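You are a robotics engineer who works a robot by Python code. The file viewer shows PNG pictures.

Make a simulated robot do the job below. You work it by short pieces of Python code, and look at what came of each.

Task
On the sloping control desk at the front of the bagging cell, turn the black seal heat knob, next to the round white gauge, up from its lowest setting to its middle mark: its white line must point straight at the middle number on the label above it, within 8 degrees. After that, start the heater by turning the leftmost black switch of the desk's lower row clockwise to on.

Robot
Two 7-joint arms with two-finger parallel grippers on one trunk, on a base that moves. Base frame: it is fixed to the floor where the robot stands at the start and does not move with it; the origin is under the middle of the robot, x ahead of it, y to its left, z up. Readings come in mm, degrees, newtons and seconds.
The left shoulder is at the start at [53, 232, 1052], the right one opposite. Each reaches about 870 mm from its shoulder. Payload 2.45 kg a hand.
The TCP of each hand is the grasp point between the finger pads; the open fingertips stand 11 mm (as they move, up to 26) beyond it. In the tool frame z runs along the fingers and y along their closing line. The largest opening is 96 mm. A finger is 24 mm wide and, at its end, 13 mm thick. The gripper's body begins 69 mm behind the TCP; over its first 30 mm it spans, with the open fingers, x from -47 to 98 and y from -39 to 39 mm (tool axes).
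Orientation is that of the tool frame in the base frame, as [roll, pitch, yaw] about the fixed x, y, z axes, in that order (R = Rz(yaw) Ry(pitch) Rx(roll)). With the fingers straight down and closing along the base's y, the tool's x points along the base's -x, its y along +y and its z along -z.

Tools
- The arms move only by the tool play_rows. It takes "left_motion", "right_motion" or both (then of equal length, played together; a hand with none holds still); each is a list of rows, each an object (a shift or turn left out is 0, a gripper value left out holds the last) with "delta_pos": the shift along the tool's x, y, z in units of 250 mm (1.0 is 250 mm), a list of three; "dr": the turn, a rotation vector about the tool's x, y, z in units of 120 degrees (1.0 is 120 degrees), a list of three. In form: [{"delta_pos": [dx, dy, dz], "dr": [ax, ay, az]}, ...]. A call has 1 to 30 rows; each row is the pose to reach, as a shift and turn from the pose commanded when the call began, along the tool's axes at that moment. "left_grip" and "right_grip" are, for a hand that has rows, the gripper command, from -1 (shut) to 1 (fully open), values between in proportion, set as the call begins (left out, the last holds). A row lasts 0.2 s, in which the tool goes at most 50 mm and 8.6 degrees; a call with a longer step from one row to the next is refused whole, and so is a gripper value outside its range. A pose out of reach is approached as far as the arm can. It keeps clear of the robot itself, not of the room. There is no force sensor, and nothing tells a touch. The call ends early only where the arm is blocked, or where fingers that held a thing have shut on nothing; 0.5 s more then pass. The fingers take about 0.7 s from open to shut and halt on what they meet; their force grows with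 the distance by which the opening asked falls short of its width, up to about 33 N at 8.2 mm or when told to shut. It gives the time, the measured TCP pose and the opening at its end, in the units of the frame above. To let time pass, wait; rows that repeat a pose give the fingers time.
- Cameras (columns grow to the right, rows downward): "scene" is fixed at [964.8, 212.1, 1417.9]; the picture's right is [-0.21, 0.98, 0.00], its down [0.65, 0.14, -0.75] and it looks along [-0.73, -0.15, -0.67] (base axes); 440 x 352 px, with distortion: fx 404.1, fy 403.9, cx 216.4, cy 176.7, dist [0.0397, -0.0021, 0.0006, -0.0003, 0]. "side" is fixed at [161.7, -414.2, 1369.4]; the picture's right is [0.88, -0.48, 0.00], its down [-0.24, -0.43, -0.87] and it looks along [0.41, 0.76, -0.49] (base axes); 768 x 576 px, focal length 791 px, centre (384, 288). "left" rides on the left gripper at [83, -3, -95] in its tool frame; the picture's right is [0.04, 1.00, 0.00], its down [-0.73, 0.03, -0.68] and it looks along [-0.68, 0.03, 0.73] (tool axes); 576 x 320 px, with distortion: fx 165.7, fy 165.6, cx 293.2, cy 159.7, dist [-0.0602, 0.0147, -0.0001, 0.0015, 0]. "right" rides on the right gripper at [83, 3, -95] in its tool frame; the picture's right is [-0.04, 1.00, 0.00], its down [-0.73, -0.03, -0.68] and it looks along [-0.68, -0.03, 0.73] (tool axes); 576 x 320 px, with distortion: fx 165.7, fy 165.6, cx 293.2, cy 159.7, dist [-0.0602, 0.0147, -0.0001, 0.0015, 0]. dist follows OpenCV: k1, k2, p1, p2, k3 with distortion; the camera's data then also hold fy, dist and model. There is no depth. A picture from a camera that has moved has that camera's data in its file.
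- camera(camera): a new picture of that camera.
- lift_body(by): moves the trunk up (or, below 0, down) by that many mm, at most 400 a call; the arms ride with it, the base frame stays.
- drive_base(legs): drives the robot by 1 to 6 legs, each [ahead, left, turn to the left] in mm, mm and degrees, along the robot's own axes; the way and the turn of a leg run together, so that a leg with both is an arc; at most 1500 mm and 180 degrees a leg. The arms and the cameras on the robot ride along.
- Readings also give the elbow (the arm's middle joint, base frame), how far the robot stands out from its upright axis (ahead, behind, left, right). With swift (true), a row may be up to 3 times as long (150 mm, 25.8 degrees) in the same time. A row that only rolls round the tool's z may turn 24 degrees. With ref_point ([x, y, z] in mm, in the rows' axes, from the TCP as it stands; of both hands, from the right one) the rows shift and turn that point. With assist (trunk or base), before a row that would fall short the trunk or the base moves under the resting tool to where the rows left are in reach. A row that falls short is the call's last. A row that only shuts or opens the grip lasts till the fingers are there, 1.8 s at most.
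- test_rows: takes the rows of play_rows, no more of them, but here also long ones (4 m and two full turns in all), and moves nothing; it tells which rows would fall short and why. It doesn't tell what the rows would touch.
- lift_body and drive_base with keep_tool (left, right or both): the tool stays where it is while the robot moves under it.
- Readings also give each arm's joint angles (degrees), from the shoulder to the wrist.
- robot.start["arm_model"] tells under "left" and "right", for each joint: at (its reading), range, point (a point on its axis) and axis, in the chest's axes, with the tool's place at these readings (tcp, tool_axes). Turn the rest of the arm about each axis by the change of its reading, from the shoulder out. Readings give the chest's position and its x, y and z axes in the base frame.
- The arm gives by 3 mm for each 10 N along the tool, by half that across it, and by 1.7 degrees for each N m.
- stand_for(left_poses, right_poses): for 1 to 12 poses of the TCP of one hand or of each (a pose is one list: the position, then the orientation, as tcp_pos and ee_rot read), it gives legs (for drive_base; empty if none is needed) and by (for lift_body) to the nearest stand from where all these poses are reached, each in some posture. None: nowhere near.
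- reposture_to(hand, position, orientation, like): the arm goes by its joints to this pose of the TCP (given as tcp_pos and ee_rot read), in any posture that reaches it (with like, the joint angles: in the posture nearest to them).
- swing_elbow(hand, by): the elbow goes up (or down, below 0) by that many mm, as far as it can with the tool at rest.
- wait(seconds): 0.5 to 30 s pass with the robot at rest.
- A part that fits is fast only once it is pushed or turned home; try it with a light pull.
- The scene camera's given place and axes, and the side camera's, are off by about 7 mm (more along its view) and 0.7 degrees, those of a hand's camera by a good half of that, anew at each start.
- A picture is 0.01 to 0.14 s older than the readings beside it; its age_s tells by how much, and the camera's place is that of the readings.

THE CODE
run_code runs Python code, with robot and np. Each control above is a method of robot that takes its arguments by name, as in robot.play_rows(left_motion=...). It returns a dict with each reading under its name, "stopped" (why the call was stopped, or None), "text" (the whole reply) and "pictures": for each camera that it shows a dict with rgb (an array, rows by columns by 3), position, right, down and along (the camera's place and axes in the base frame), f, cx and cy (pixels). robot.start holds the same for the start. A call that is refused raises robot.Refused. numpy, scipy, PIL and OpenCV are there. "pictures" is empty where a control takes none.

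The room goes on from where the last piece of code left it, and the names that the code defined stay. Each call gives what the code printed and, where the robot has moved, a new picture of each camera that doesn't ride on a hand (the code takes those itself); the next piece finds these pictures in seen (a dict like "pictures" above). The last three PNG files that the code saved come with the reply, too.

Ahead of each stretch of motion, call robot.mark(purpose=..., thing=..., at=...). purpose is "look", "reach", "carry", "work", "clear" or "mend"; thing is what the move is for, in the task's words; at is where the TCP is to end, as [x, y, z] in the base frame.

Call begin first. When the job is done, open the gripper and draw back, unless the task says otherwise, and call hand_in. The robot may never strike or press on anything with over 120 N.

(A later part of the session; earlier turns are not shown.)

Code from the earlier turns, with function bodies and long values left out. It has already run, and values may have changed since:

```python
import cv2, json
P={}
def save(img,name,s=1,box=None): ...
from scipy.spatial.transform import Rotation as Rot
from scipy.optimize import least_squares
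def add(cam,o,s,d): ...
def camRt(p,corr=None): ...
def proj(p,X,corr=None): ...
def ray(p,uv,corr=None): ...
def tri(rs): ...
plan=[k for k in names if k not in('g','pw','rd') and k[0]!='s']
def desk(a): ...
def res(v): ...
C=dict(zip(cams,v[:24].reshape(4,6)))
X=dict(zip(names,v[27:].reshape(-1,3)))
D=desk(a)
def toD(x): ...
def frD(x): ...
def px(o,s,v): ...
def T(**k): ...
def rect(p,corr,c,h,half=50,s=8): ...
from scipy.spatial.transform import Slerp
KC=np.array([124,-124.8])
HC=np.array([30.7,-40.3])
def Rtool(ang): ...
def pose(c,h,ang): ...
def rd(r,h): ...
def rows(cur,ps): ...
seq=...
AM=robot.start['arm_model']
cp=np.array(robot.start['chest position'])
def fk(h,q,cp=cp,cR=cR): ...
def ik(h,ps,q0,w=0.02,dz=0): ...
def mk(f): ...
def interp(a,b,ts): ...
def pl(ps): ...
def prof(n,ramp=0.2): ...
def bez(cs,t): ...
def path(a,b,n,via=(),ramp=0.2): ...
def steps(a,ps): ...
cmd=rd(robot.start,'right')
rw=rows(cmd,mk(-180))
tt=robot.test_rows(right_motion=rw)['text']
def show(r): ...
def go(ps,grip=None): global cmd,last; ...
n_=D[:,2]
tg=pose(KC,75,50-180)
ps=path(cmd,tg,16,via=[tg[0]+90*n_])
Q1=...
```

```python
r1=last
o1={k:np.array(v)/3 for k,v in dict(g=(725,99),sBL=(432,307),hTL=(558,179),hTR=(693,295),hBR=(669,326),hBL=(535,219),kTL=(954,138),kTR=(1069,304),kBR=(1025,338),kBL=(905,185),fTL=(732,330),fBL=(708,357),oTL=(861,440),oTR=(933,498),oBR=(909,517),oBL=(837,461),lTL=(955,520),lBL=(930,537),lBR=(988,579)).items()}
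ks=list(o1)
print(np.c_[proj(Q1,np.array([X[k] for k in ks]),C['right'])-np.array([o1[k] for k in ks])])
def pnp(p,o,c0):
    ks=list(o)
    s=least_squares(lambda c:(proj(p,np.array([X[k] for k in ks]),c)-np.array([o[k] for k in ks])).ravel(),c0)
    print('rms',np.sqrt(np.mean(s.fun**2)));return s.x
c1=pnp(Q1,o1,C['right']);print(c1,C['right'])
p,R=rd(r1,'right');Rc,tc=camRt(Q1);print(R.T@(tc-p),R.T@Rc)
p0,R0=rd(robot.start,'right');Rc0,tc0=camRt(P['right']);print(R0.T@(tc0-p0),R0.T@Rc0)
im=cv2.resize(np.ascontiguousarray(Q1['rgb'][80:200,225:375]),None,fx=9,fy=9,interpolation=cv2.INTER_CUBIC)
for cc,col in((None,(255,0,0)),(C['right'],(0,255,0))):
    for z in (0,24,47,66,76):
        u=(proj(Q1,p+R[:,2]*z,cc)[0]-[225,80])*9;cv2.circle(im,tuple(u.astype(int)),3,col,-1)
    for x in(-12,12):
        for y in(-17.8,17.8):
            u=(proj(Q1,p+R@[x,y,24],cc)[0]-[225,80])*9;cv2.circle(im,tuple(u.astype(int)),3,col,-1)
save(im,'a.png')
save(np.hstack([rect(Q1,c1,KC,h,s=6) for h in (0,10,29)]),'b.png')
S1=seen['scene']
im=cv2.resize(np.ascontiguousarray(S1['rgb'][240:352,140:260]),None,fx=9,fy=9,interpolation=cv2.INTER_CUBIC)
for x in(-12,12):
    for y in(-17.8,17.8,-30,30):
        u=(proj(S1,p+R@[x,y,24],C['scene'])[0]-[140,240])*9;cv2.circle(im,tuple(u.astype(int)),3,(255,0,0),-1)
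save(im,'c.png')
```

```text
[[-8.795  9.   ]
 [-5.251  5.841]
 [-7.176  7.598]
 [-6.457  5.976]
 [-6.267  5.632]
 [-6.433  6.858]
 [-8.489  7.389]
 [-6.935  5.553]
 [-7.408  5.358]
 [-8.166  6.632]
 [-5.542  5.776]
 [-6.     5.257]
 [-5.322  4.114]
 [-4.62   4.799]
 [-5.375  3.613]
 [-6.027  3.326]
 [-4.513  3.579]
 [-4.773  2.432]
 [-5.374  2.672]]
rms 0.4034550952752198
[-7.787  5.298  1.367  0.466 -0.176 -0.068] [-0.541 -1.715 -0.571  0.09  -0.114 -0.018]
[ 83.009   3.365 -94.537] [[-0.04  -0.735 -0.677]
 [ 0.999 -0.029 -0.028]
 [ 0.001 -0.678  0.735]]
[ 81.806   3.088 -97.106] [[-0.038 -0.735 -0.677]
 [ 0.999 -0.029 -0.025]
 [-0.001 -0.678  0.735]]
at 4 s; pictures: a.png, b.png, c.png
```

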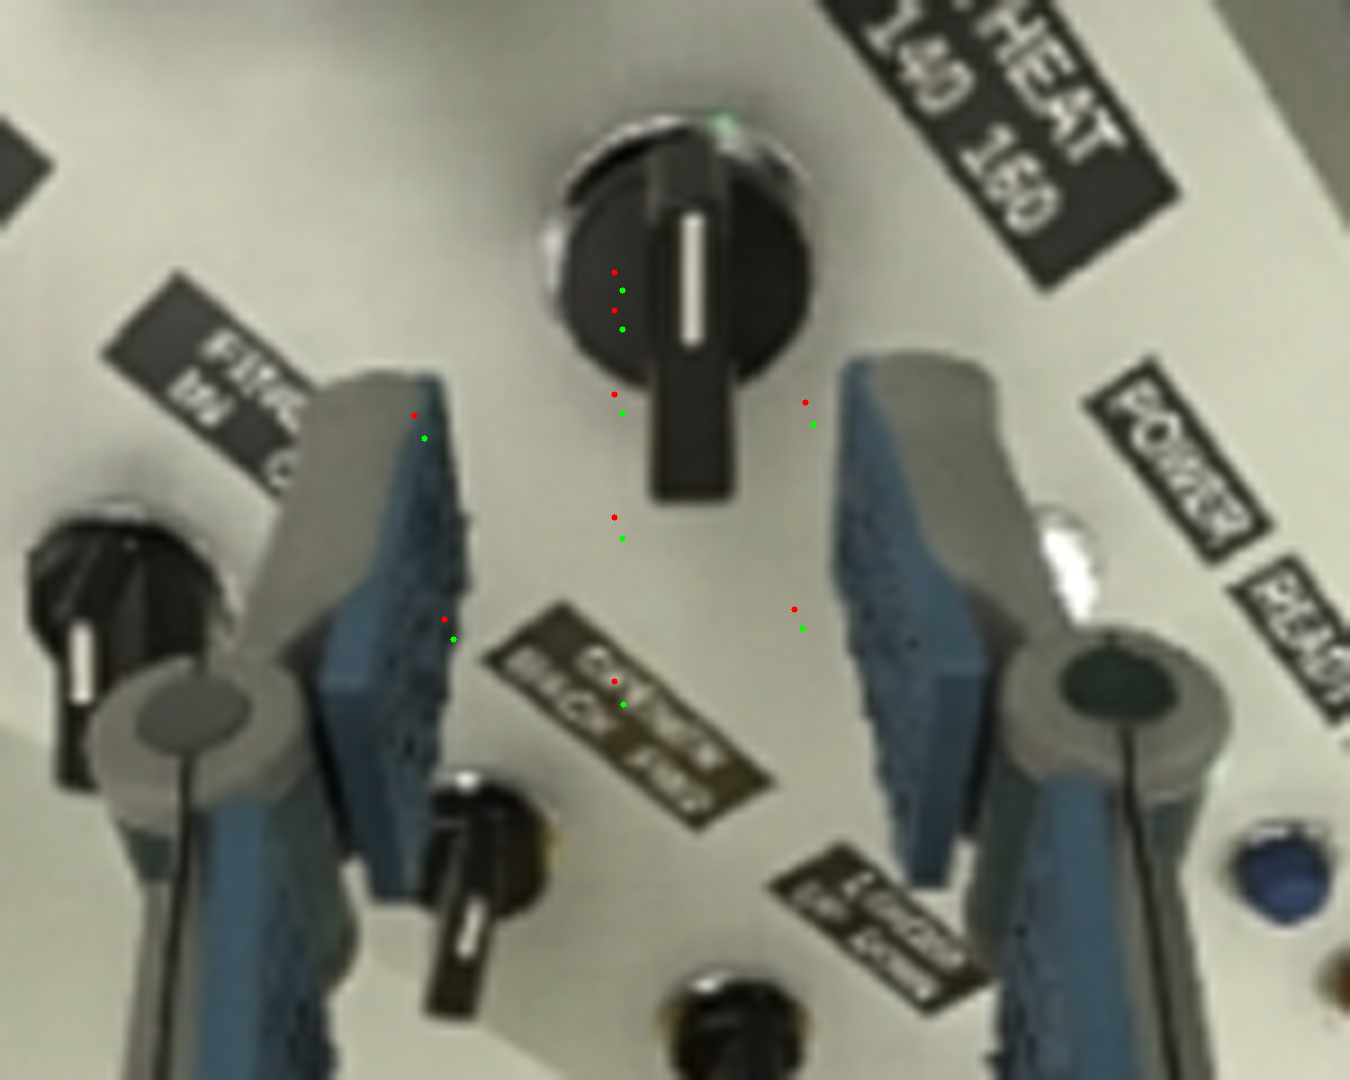

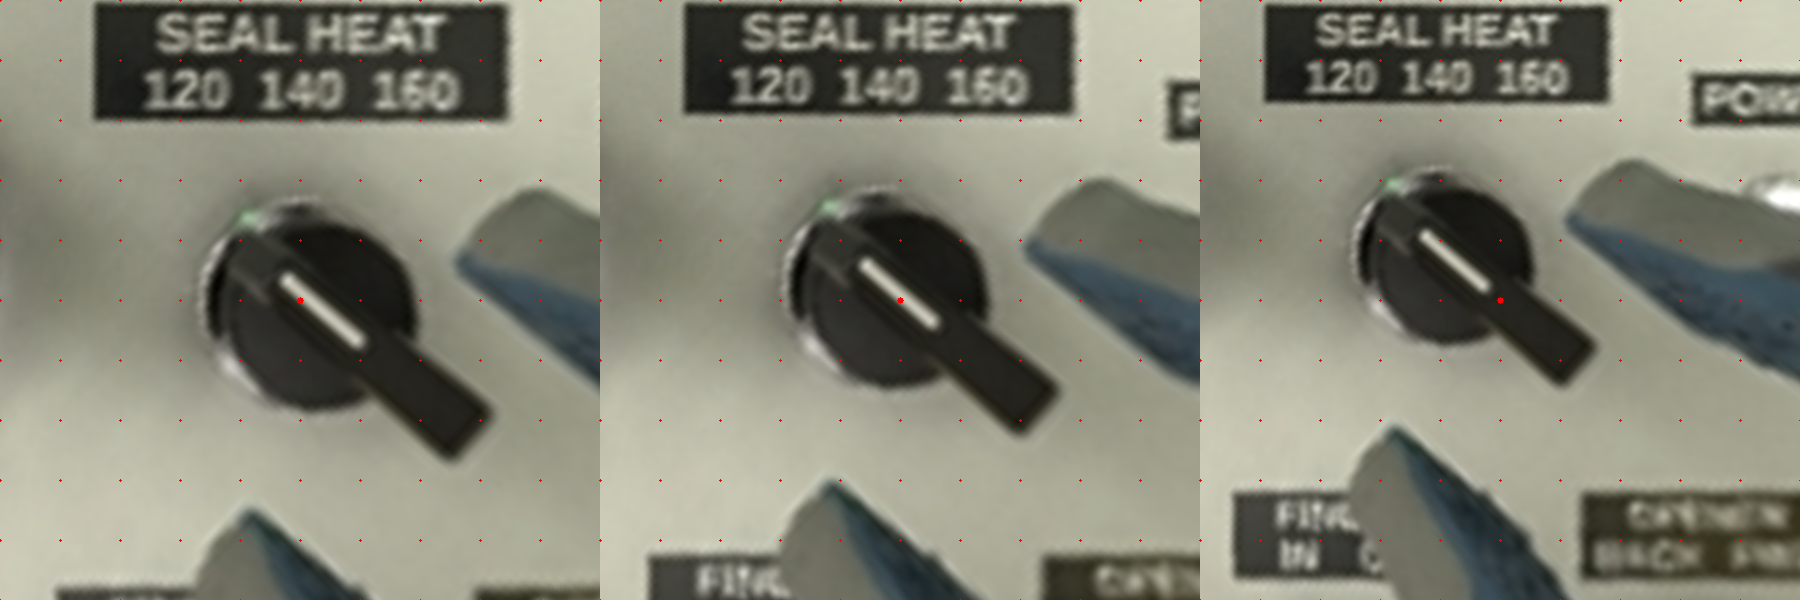

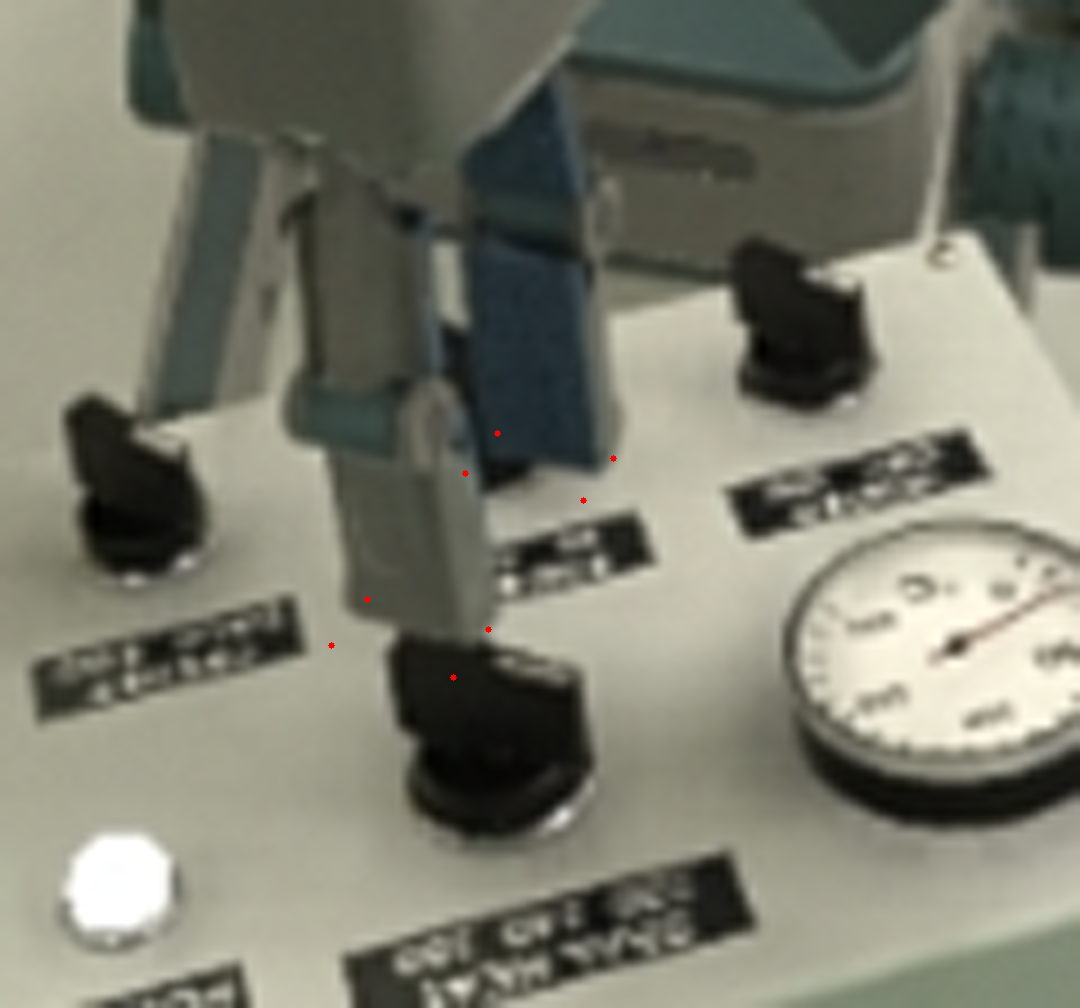

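```python
F1={(12,-17.8):px((225,80),9,(441,374)),(12,17.8):px((225,80),9,(843,357)),(-12,-17.8):px((225,80),9,(468,578)),(-12,17.8):px((225,80),9,(833,565))}
F0={(12,-48):px((225,70),8,(62,507)),(12,48):px((225,70),8,(1096,470)),(-12,-48):px((225,70),8,(128,695)),(-12,48):px((225,70),8,(1043,660))}
FS={(12,-17.8):px((140,240),9,(597,470)),(12,17.8):px((140,240),9,(497,600))}
sym=[(px((225,80),9,a),px((225,80),9,b)) for a,b in[((192,714),(1118,686)),((370,686),(938,674)),((417,900),(911,888))]]
TC=dict(Q1);Rc,tc=camRt(Q1);Rct=R.T@Rc
TC.update(position=np.array([83,3,-95.]),right=Rct[:,0],down=Rct[:,1],along=Rct[:,2])
# unknown: camera mount (6), true tool pose in my desk model (6), tip lengths, symmetric points
def res2(v):
    cc=v[:6];pt=p+D@v[6:9];Rt=R@Rot.from_rotvec(np.radians(v[9:12])).as_matrix();z1,z0=v[12:14];S=v[14:].reshape(-1,3)
    r=list(cc/np.array([2.5,2.5,3.5,.3,.3,.3]))+list(v[6:9]/5)+list(v[9:12]/.5)+[(z1-24.5)/1.2,(z0-11)/.7]
    ks=list(o1);r+=list(((proj(TC,(np.array([X[k] for k in ks])-pt)@Rt,cc)-np.array([o1[k] for k in ks]))/.4).ravel())
    for F,z in((F1,z1),(F0,z0)):
        for k,u in F.items(): r+=list((proj(TC,np.array([k[0],k[1],z]),cc)[0]-u)/np.array([.6,.7 if k[0]>0 else 1.5]))
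    for k,u in FS.items(): r+=list((proj(S1,pt+Rt@[k[0],k[1],z1],C['scene'])[0]-u)/.7)
    for s_,(a_,b_) in zip(S,sym): r+=list((proj(TC,np.array([s_*[1,-1,1],s_]),cc)-[a_,b_]).ravel()/.4)
    return np.array(r)
s2=least_squares(res2,np.r_[np.zeros(12),24,11,12,30,-10,12,18,-12,-12,18,-12]);v2=s2.x
print(2*s2.cost,len(s2.fun)-len(v2));print(v2);print(np.sqrt(np.diag(np.linalg.inv(s2.jac.T@s2.jac)))[:14])
print('true tcp in desk',toD(p)+v2[6:9],'commanded',toD(cmd[0]))
# knob's white line, from side and hand camera
for a_,b_ in(((1277,466),(693,213)),((1318,541),(691,346)),((1386,672),(692,501))):
    print(toD(tri([ray(P['side'],px((380,335),8,a_),C['side']),ray(Q1,px((225,80),9,b_),c1)])))
im=cv2.resize(np.ascontiguousarray(Q1['rgb'][80:150,265:340]),None,fx=12,fy=12,interpolation=cv2.INTER_CUBIC)
im2=cv2.resize(np.ascontiguousarray(P['scene']['rgb'][300:335,177:214]),None,fx=24,fy=24,interpolation=cv2.INTER_CUBIC)
th=np.linspace(0,6.283,60)
for rr,h,col in((17.5,0,(255,0,0)),(14.5,8,(0,255,0)),(14.5,13,(0,100,255))):
    pts=frD(np.c_[KC[0]+rr*np.cos(th),KC[1]+rr*np.sin(th),np.full(60,h)])
    for u in (proj(Q1,pts,c1)-[265,80])*12: cv2.circle(im,tuple(u.astype(int)),2,col,-1)
    for u in (proj(P['scene'],pts,C['scene'])-[177,300])*24: cv2.circle(im2,tuple(u.astype(int)),2,col,-1)
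save(np.hstack([im,im2]),'a.png')
```

```text
50.95897802426239 61
[  -2.331    2.076    4.084    0.022   -0.131    0.005   -3.679    3.626
    3.115    0.08     0.437   -0.014   25.055   10.741   10.115   32.037
  -17.135  -19.815   28.527   19.098 -727.397  174.791  596.274]
[0.646 0.731 0.679 0.253 0.246 0.159 0.433 0.362 0.785 0.262 0.287 0.204
 0.776 0.614]
true tcp in desk [ 121.239 -120.195   79.229] commanded [ 124.  -124.8   75. ]
[ 135.107 -111.98    28.237]
[ 125.633 -122.588   29.454]
[ 111.935 -138.732   27.248]
at 4 s; pictures: a.png
```

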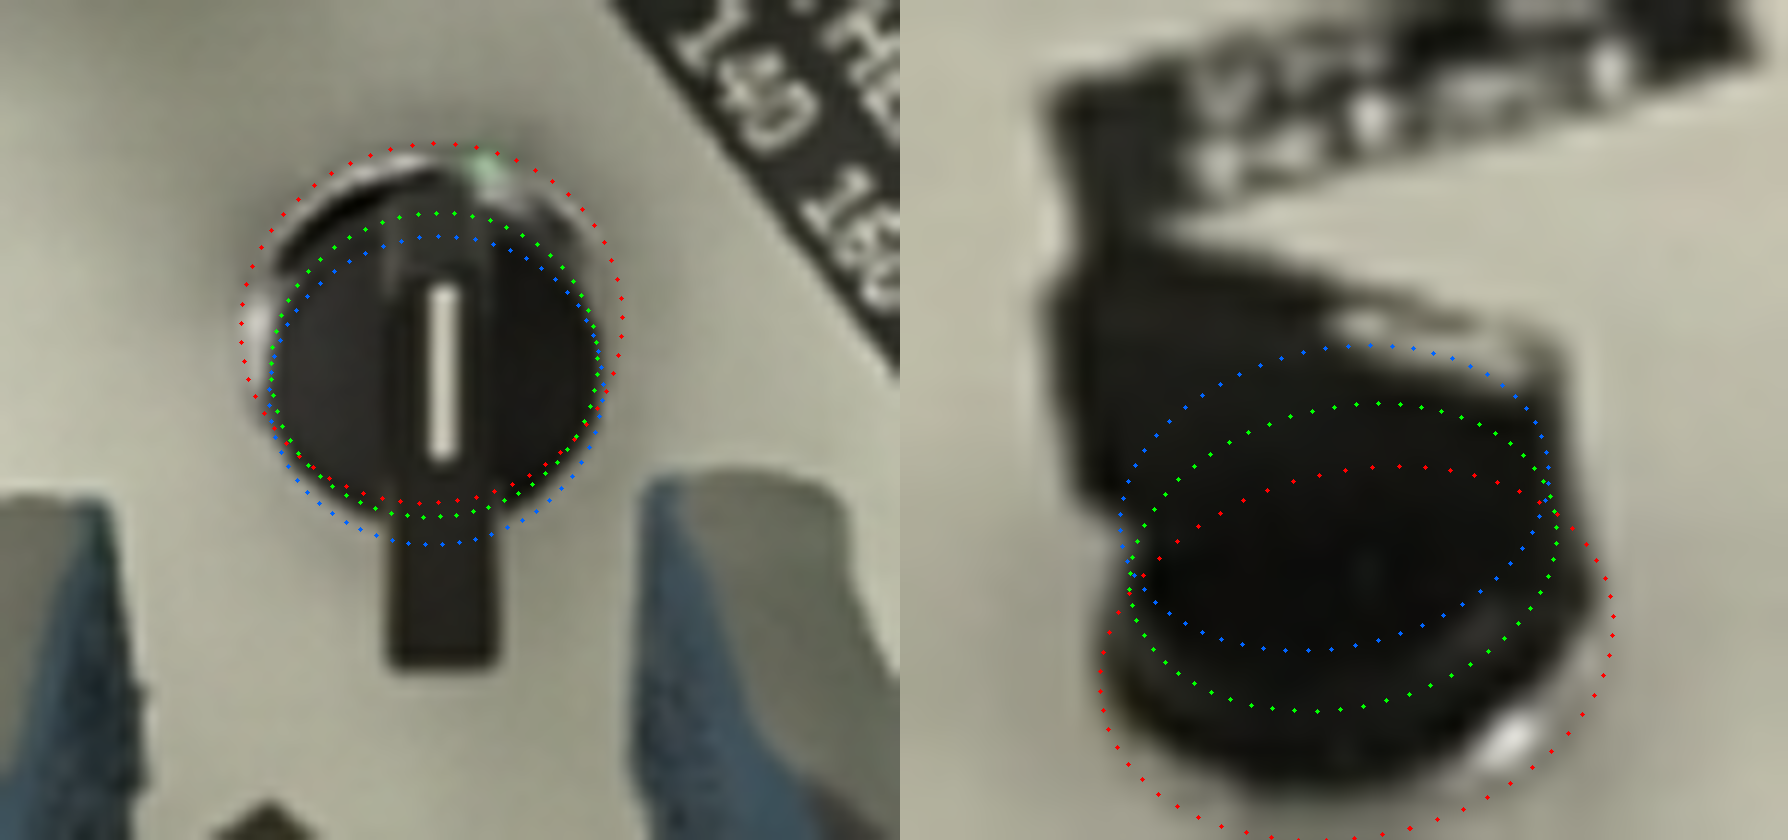

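```python
CC=v2[:6]
cmd=(p+D@v2[6:9],cmd[1])
tg=pose(KC,40,50-180)
ps=path(cmd,tg,5,via=[tg[0]+18*n_],ramp=.3)
robot.mark(purpose='reach',thing='black seal heat knob',at=list(map(float,tg[0]-D@v2[6:9])))
go(ps)
def look(name='a.png',box=(200,40,390,190),s=7):
    q=robot.camera(camera='right')['pictures']['right']
    im=cv2.resize(np.ascontiguousarray(q['rgb'][box[1]:box[3],box[0]:box[2]]),None,fx=s,fy=s,interpolation=cv2.INTER_CUBIC)
    pt,Rt=cmd;h=toD(pt)[2]
    for k in plan:
        u=(proj(TC,(X[k]-pt)@Rt,CC)[0]-box[:2])*s
        if np.all(np.abs(u)<5000): cv2.circle(im,tuple(u.astype(int)),3,(255,0,0),-1)
    for x in(-18,0,3,17):
        u=(proj(TC,np.array([x,0,h-28.5]),CC)[0]-box[:2])*s;cv2.circle(im,tuple(u.astype(int)),3,(0,255,0),-1)
    save(im,name);return q
Q2=look()
```

```text
stopped None desk [ 127.1   -129.512   37.251] ang 50.1 z [ 0.001  0.002 -1.   ] gap 35.6 [106.2, -1.2, -103.0, 61.6, -89.9, 65.0, -12.5] t 5.2
at 5 s; pictures: scene, side, a.png
```

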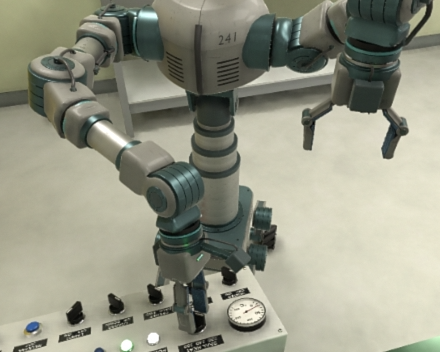

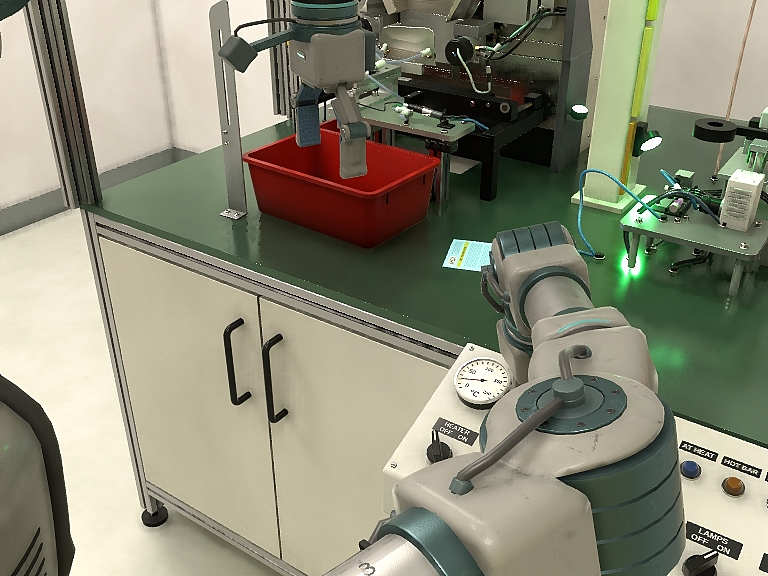

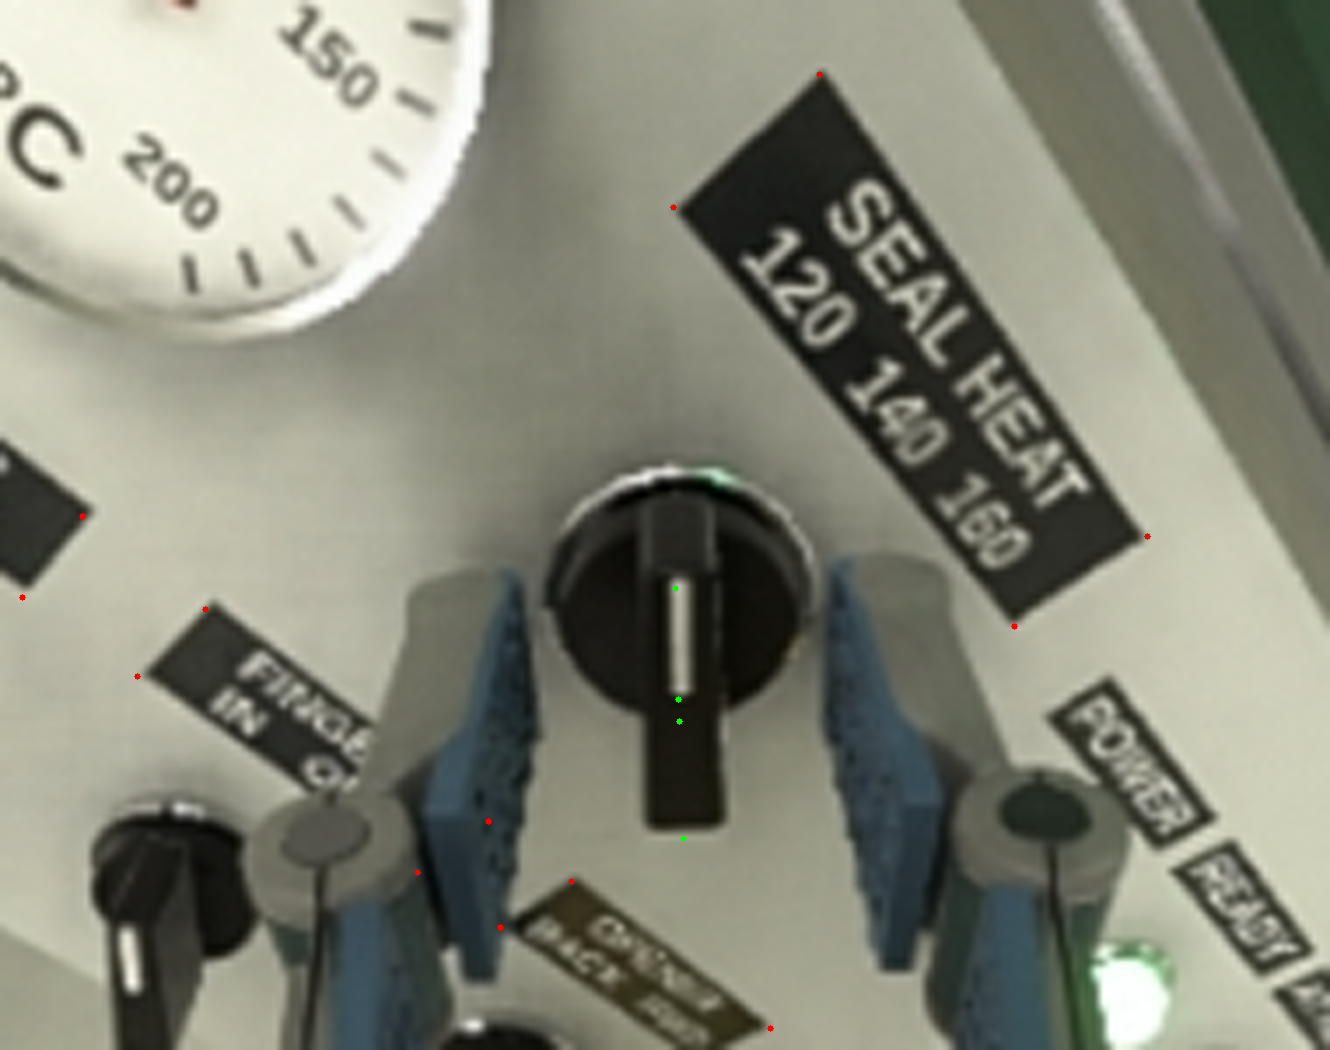

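```python
off=D@v2[6:9]
robot.mark(purpose='work',thing='black seal heat knob',at=list(map(float,cmd[0]-off)))
r=go([cmd],-1)
if 3<r['right_finger_gap']<13 and not r['stopped']:
    tg=pose(KC,40,-180)
    ps=path(cmd,tg,8,ramp=.25);print(steps(cmd,ps))
    go(ps)
Q3=look(box=(200,10,390,180))
```

```text
stopped None desk [ 127.12  -128.081   37.137] ang 50.1 z [ 0.003  0.004 -1.   ] gap 10.4 [106.3, -1.0, -103.0, 62.1, -90.1, 64.9, -12.2] t 6.5
(np.float64(0.0), np.float64(8.333333333333341))
stopped None desk [ 127.48  -128.353   37.217] ang 0.3 z [ 0.002  0.002 -1.   ] gap 10.4 [106.0, -1.1, -102.7, 61.9, -90.5, 65.2, 37.6] t 8.4
at 8 s; pictures: scene, side, a.png
```

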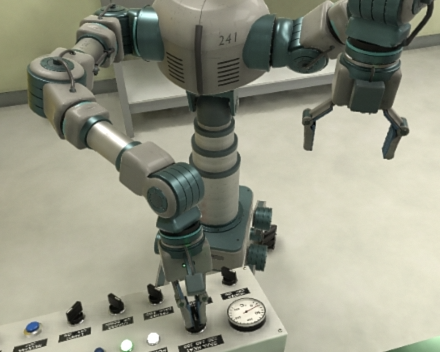

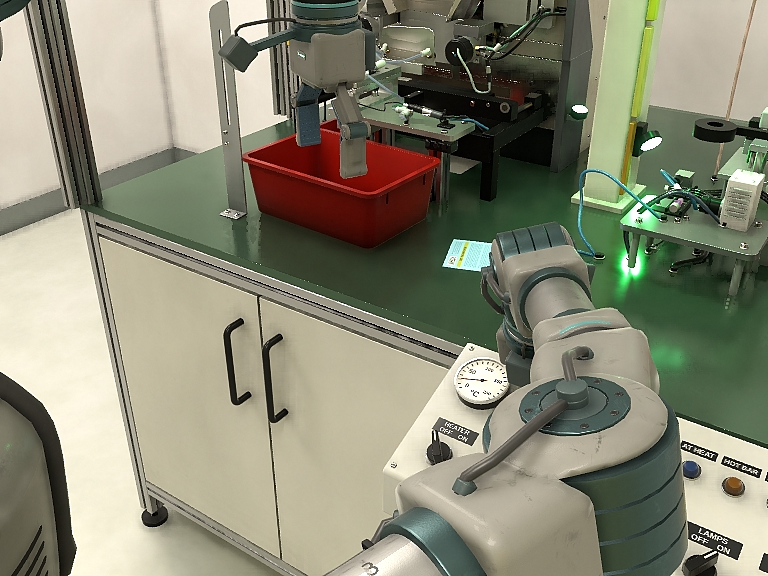

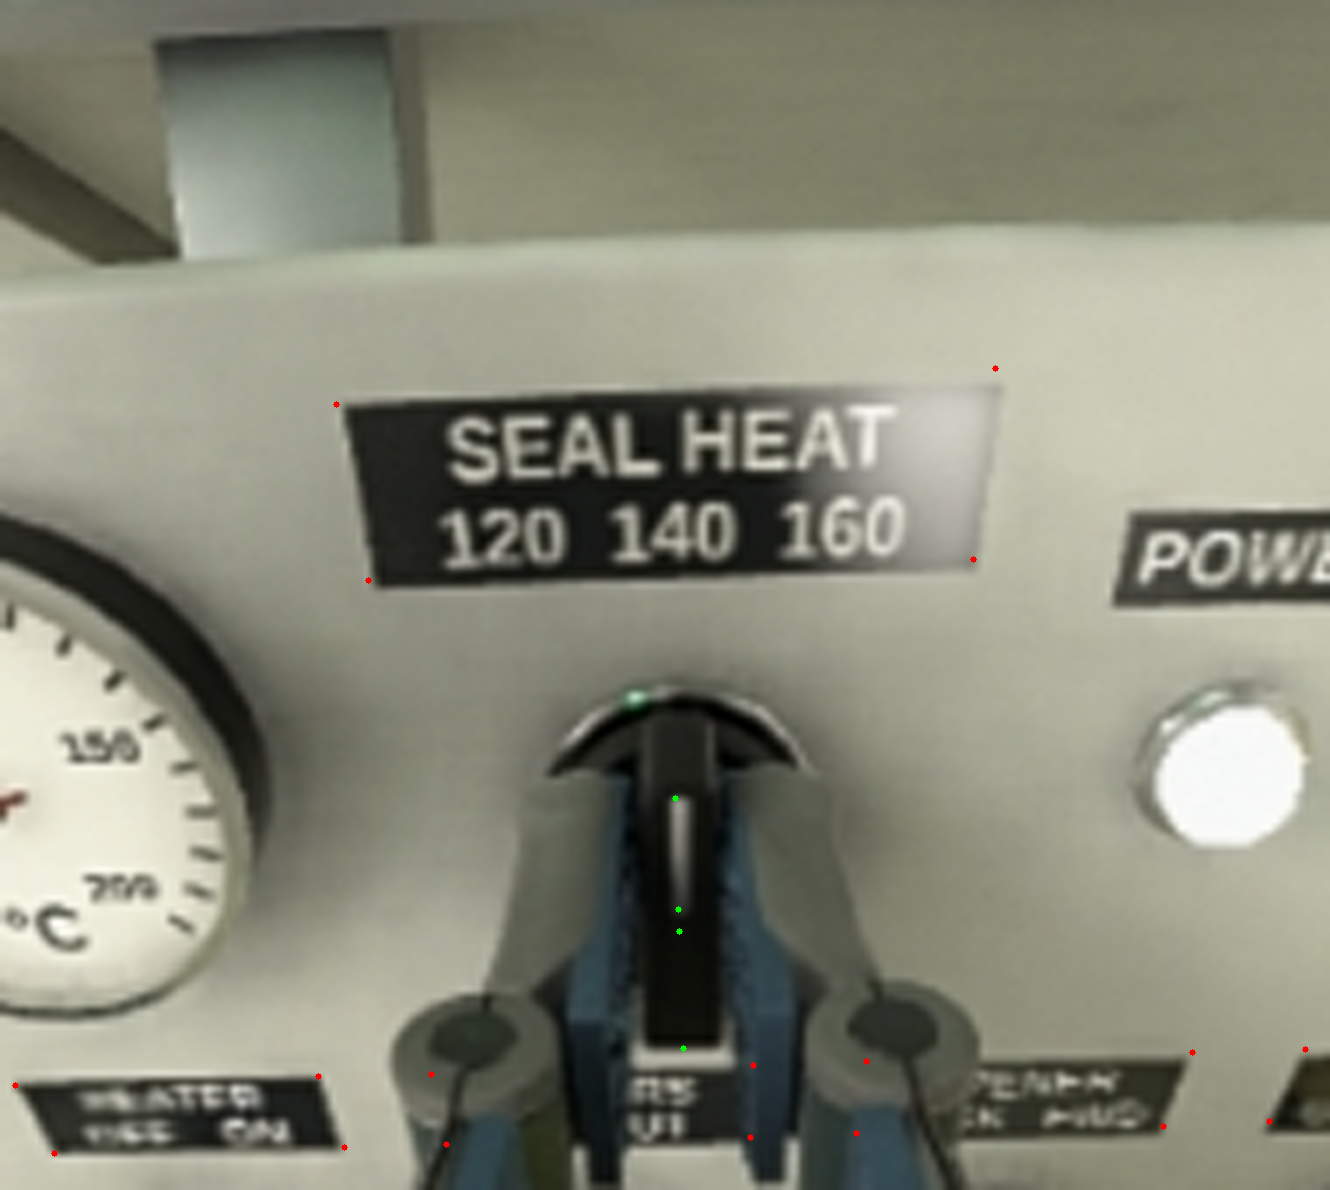

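```python
HC=np.array([30.5,-40.4])
robot.mark(purpose='clear',thing='black seal heat knob',at=list(map(float,cmd[0]-off)))
r=go([cmd],-0.25)
Q4=look('a.png',box=(200,10,390,180),s=5)
if r['right_finger_gap']>30:
    tg=pose(HC,40,30-180);a0=cmd
    sl=Slerp([0,1],Rot.from_matrix([a0[1],tg[1]]))
    ps=[(bez([a0[0],a0[0]+35*n_,a0[0]+55*n_,tg[0]+55*n_,tg[0]+35*n_,tg[0]],t),sl(float(np.clip(t*t*(3-2*t),0,1))).as_matrix()) for t in prof(13)]
    print(steps(cmd,ps))
    robot.mark(purpose='reach',thing='leftmost black switch of the lower row (heater)',at=list(map(float,tg[0]-off)))
    go(ps)
    Q5=look('b.png',box=(200,10,440,180),s=6)
```

```text
stopped None desk [ 126.04  -129.94    40.201] ang 0.2 z [ 0.001  0.001 -1.   ] gap 35.9 [106.1, -1.0, -102.5, 61.9, -90.3, 65.4, 37.5] t 9.1
(np.float64(22.43819120545102), np.float64(4.28836958388459))
stopped None desk [ 31.03  -44.942  40.006] ang 30.0 z [-0.006  0.002 -1.   ] gap 35.9 [107.9, -0.1, -106.1, 86.5, -98.8, 64.3, 33.6] t 12.0
at 12 s; pictures: scene, side, a.png, b.png
```

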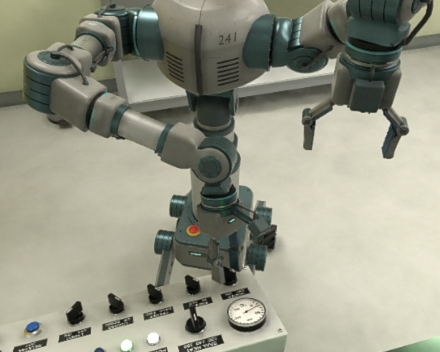

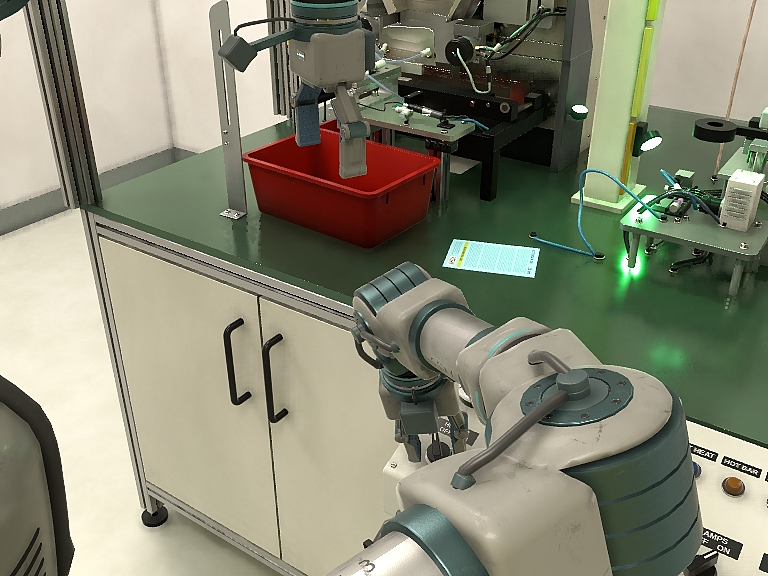

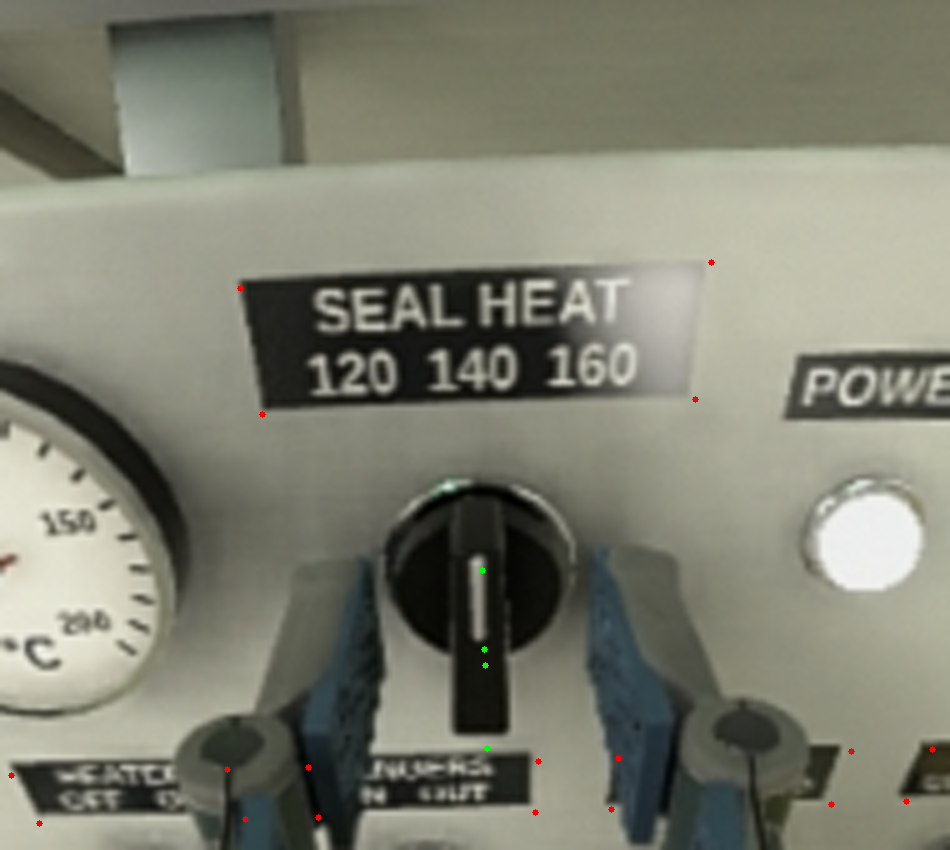

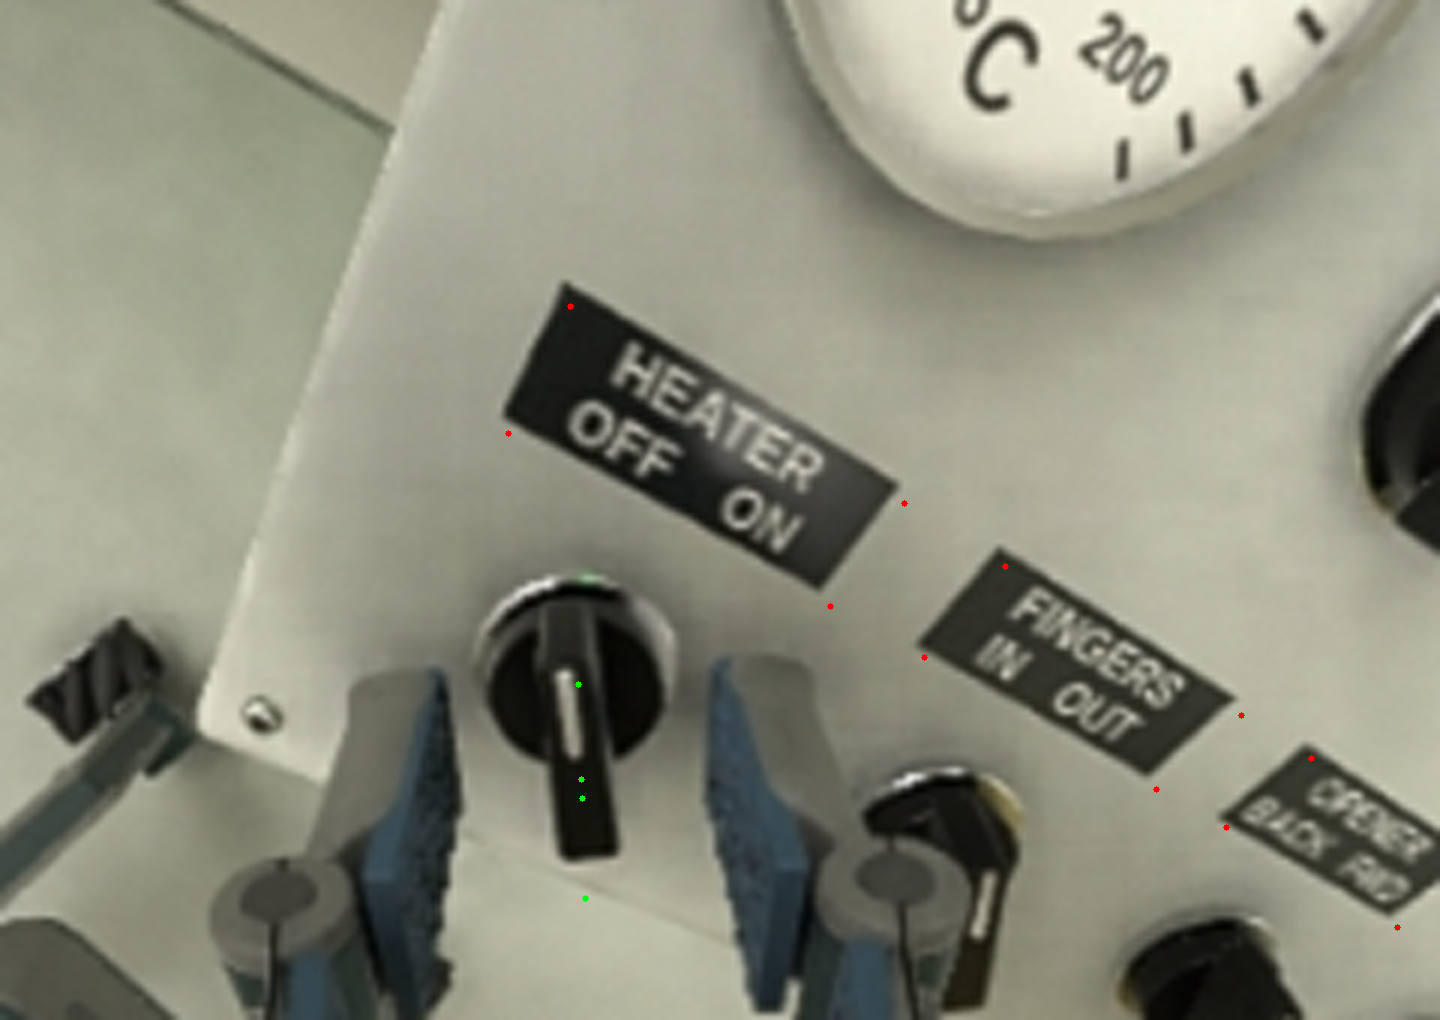

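```python
def toolpose(o):
    ks=list(o)
    def f(v):
        pt=cmd[0]+D@v[:3];Rt=cmd[1]@Rot.from_rotvec(np.radians(v[3:])).as_matrix()
        return np.r_[((proj(TC,(np.array([X[k] for k in ks])-pt)@Rt,CC)-np.array([o[k] for k in ks]))/.4).ravel(),v[3:]/.4]
    s=least_squares(f,np.zeros(6));print('fit',s.x,2*s.cost)
    return cmd[0]+D@s.x[:3],cmd[1]@Rot.from_rotvec(np.radians(s.x[3:])).as_matrix()
def onplane(tp,u,h):
    t,d=ray(TC,u,CC);t=toD(tp[0]+tp[1]@t);d=(tp[1]@d)@D
    return t+d*(h-t[2])/d[2]
o5={k:px((200,10),6,v) for k,v in dict(hTL=(565,281),hTR=(901,486),hBR=(822,591),hBL=(502,415),fTL=(999,547),fTR=(1238,698),fBR=(1148,777),fBL=(916,644),oTL=(1308,744),oBL=(1219,817),oBR=(1390,915),sBL=(262,715)).items()}
tp=toolpose(o5);print(toD(tp[0]))
w=[onplane(tp,px((200,10),6,u),28) for u in((565,671),(574,757),(589,858))];print(w)
d=w[0]-w[2];print(np.degrees(np.arctan2(d[1],d[0])))
d=w[0]-w[1];print(np.degrees(np.arctan2(d[1],d[0])))
save(np.hstack([rect(seen['scene'],C['scene'],KC,28.5,s=6),rect(Q1,c1,HC,28.5,s=6),rect(Q1,c1,HC,0,s=6)]),'a.png')
```

```text
fit [-1.232 -1.749  1.836  0.103 -0.066 -0.191] 18.10484944621129
[ 29.268 -42.149  41.836]
[array([ 43.63 , -31.894,  28.   ]), array([ 33.05, -38.86,  28.  ]), array([ 18.898, -48.924,  28.   ])]
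34.5507054961197
33.3594702156427
at 12 s; pictures: a.png
```

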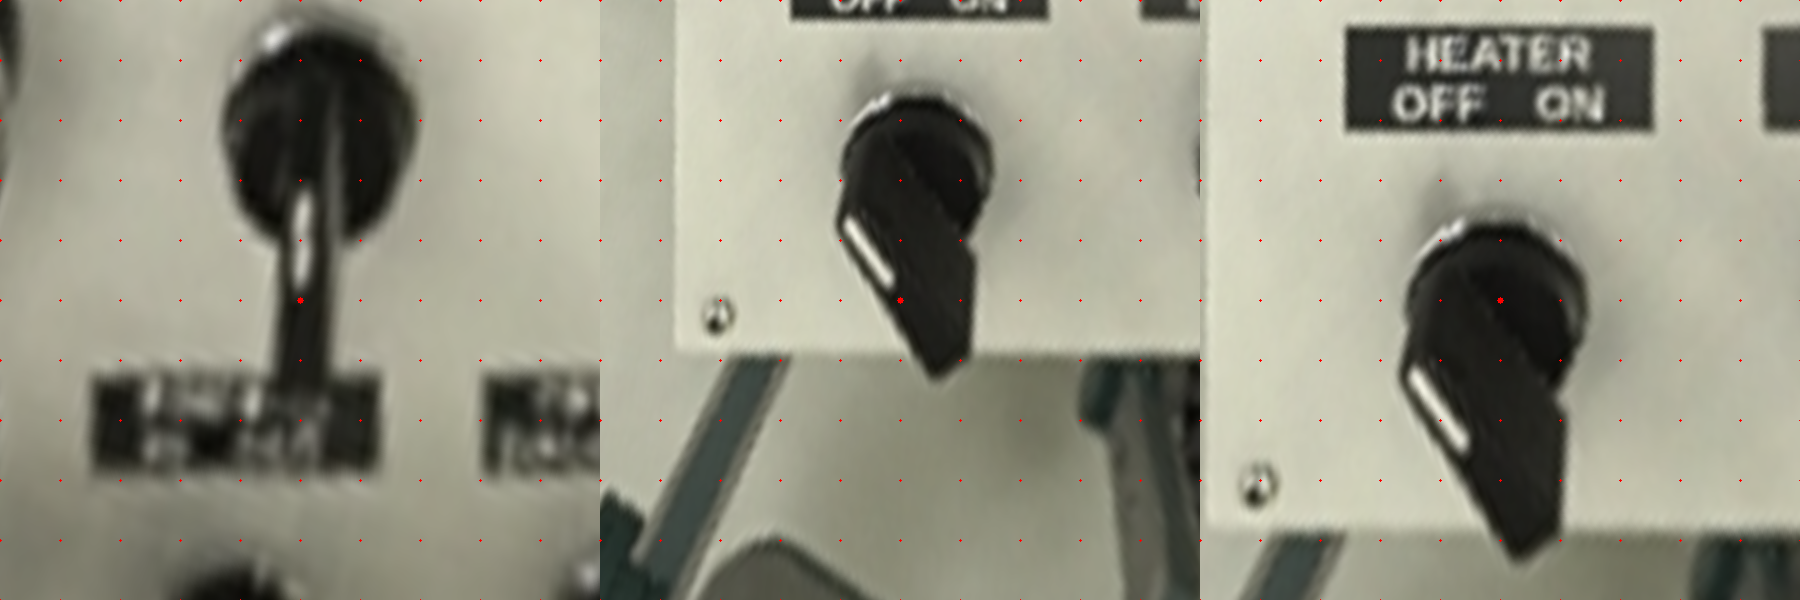

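```python
cmd=(tp[0],cmd[1])
tg=pose(HC,40.5,34.5-180)
robot.mark(purpose='work',thing='leftmost black switch of the lower row (heater)',at=list(map(float,tg[0]-off)))
r=go([tg],-1)
if 3<r['right_finger_gap']<13 and not r['stopped']:
    tg=pose(HC,40.5,-34-180)
    ps=path(cmd,tg,10,ramp=.2);print(steps(cmd,ps))
    go(ps)
Q6=look('a.png',box=(170,10,440,180),s=5)
```

```text
stopped None desk [ 33.171 -42.911  37.616] ang 34.4 z [-0.004 -0.001 -1.   ] gap 9.0 [107.9, -0.8, -106.3, 85.8, -98.7, 64.3, 29.2] t 12.6
(np.float64(0.0), np.float64(8.56250000000001))
stopped None desk [ 33.503 -42.511  37.6  ] ang -34.1 z [ 0.001  0.004 -1.   ] gap 9.0 [104.8, 0.3, -102.8, 86.2, -102.1, 67.1, 97.3] t 15.1
at 15 s; pictures: scene, side, a.png
```

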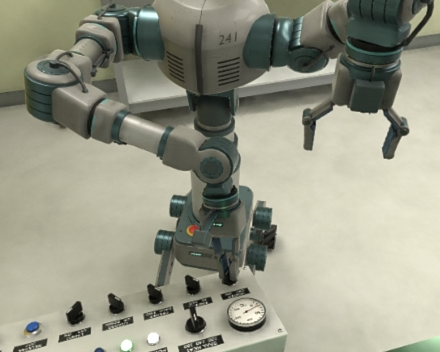

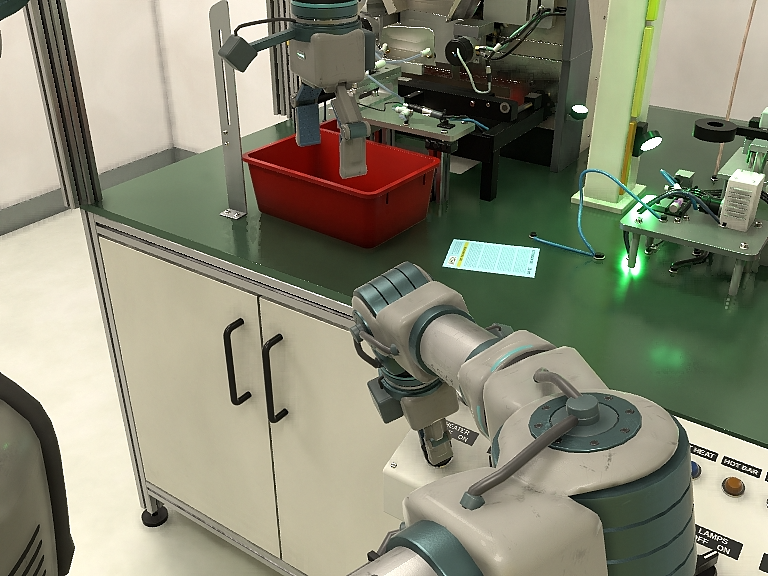

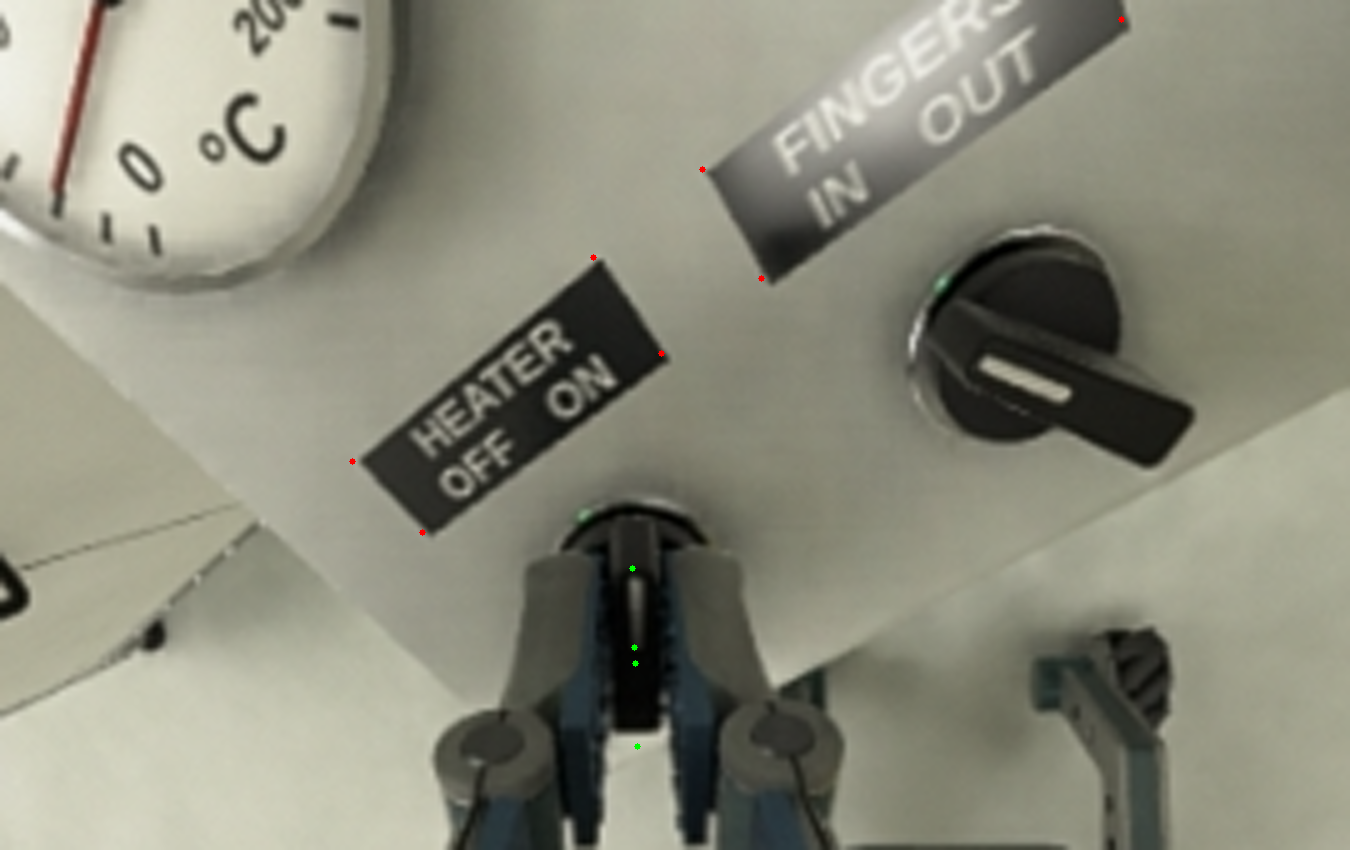

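```python
tg=pose(HC+[10,-70],160,-34-180)
robot.mark(purpose='clear',thing='leftmost black switch of the lower row (heater)',at=list(map(float,tg[0]-off)))
r=go([cmd],-0.25)
if r['right_finger_gap']>30:
    ps=path(cmd,tg,7,via=[cmd[0]+50*n_,cmd[0]+90*n_],ramp=.25);print(steps(cmd,ps))
    go(ps,1)
Q7=robot.camera(camera='right')['pictures']['right'];L7=robot.camera(camera='left')['pictures']['left'];S7=robot.camera(camera='scene')['pictures']['scene']
save(Q7['rgb'],'a.png',3)
save(L7['rgb'],'b.png',6,(95,35,285,195))
save(np.hstack([rect(S7,C['scene'],KC,28.5,s=6),rect(Q7,CC,KC,25,s=6),rect(Q7,CC,HC,25,s=6)]),'c.png')
```

```text
stopped None desk [ 33.135 -42.909  38.163] ang -34.1 z [-0.     0.002 -1.   ] gap 35.7 [104.8, 0.2, -102.8, 85.9, -101.9, 67.2, 97.1] t 16.4
(np.float64(30.220735690985116), np.float64(5.0338868514983995e-15))
stopped None desk [  44.248 -114.311  157.824] ang -34.0 z [-0.     0.003 -1.   ] gap 95.9 [115.0, 13.5, -95.7, 95.8, -91.8, 74.8, 90.8] t 18.3
at 18 s; pictures: scene, side, a.png, b.png, c.png
```

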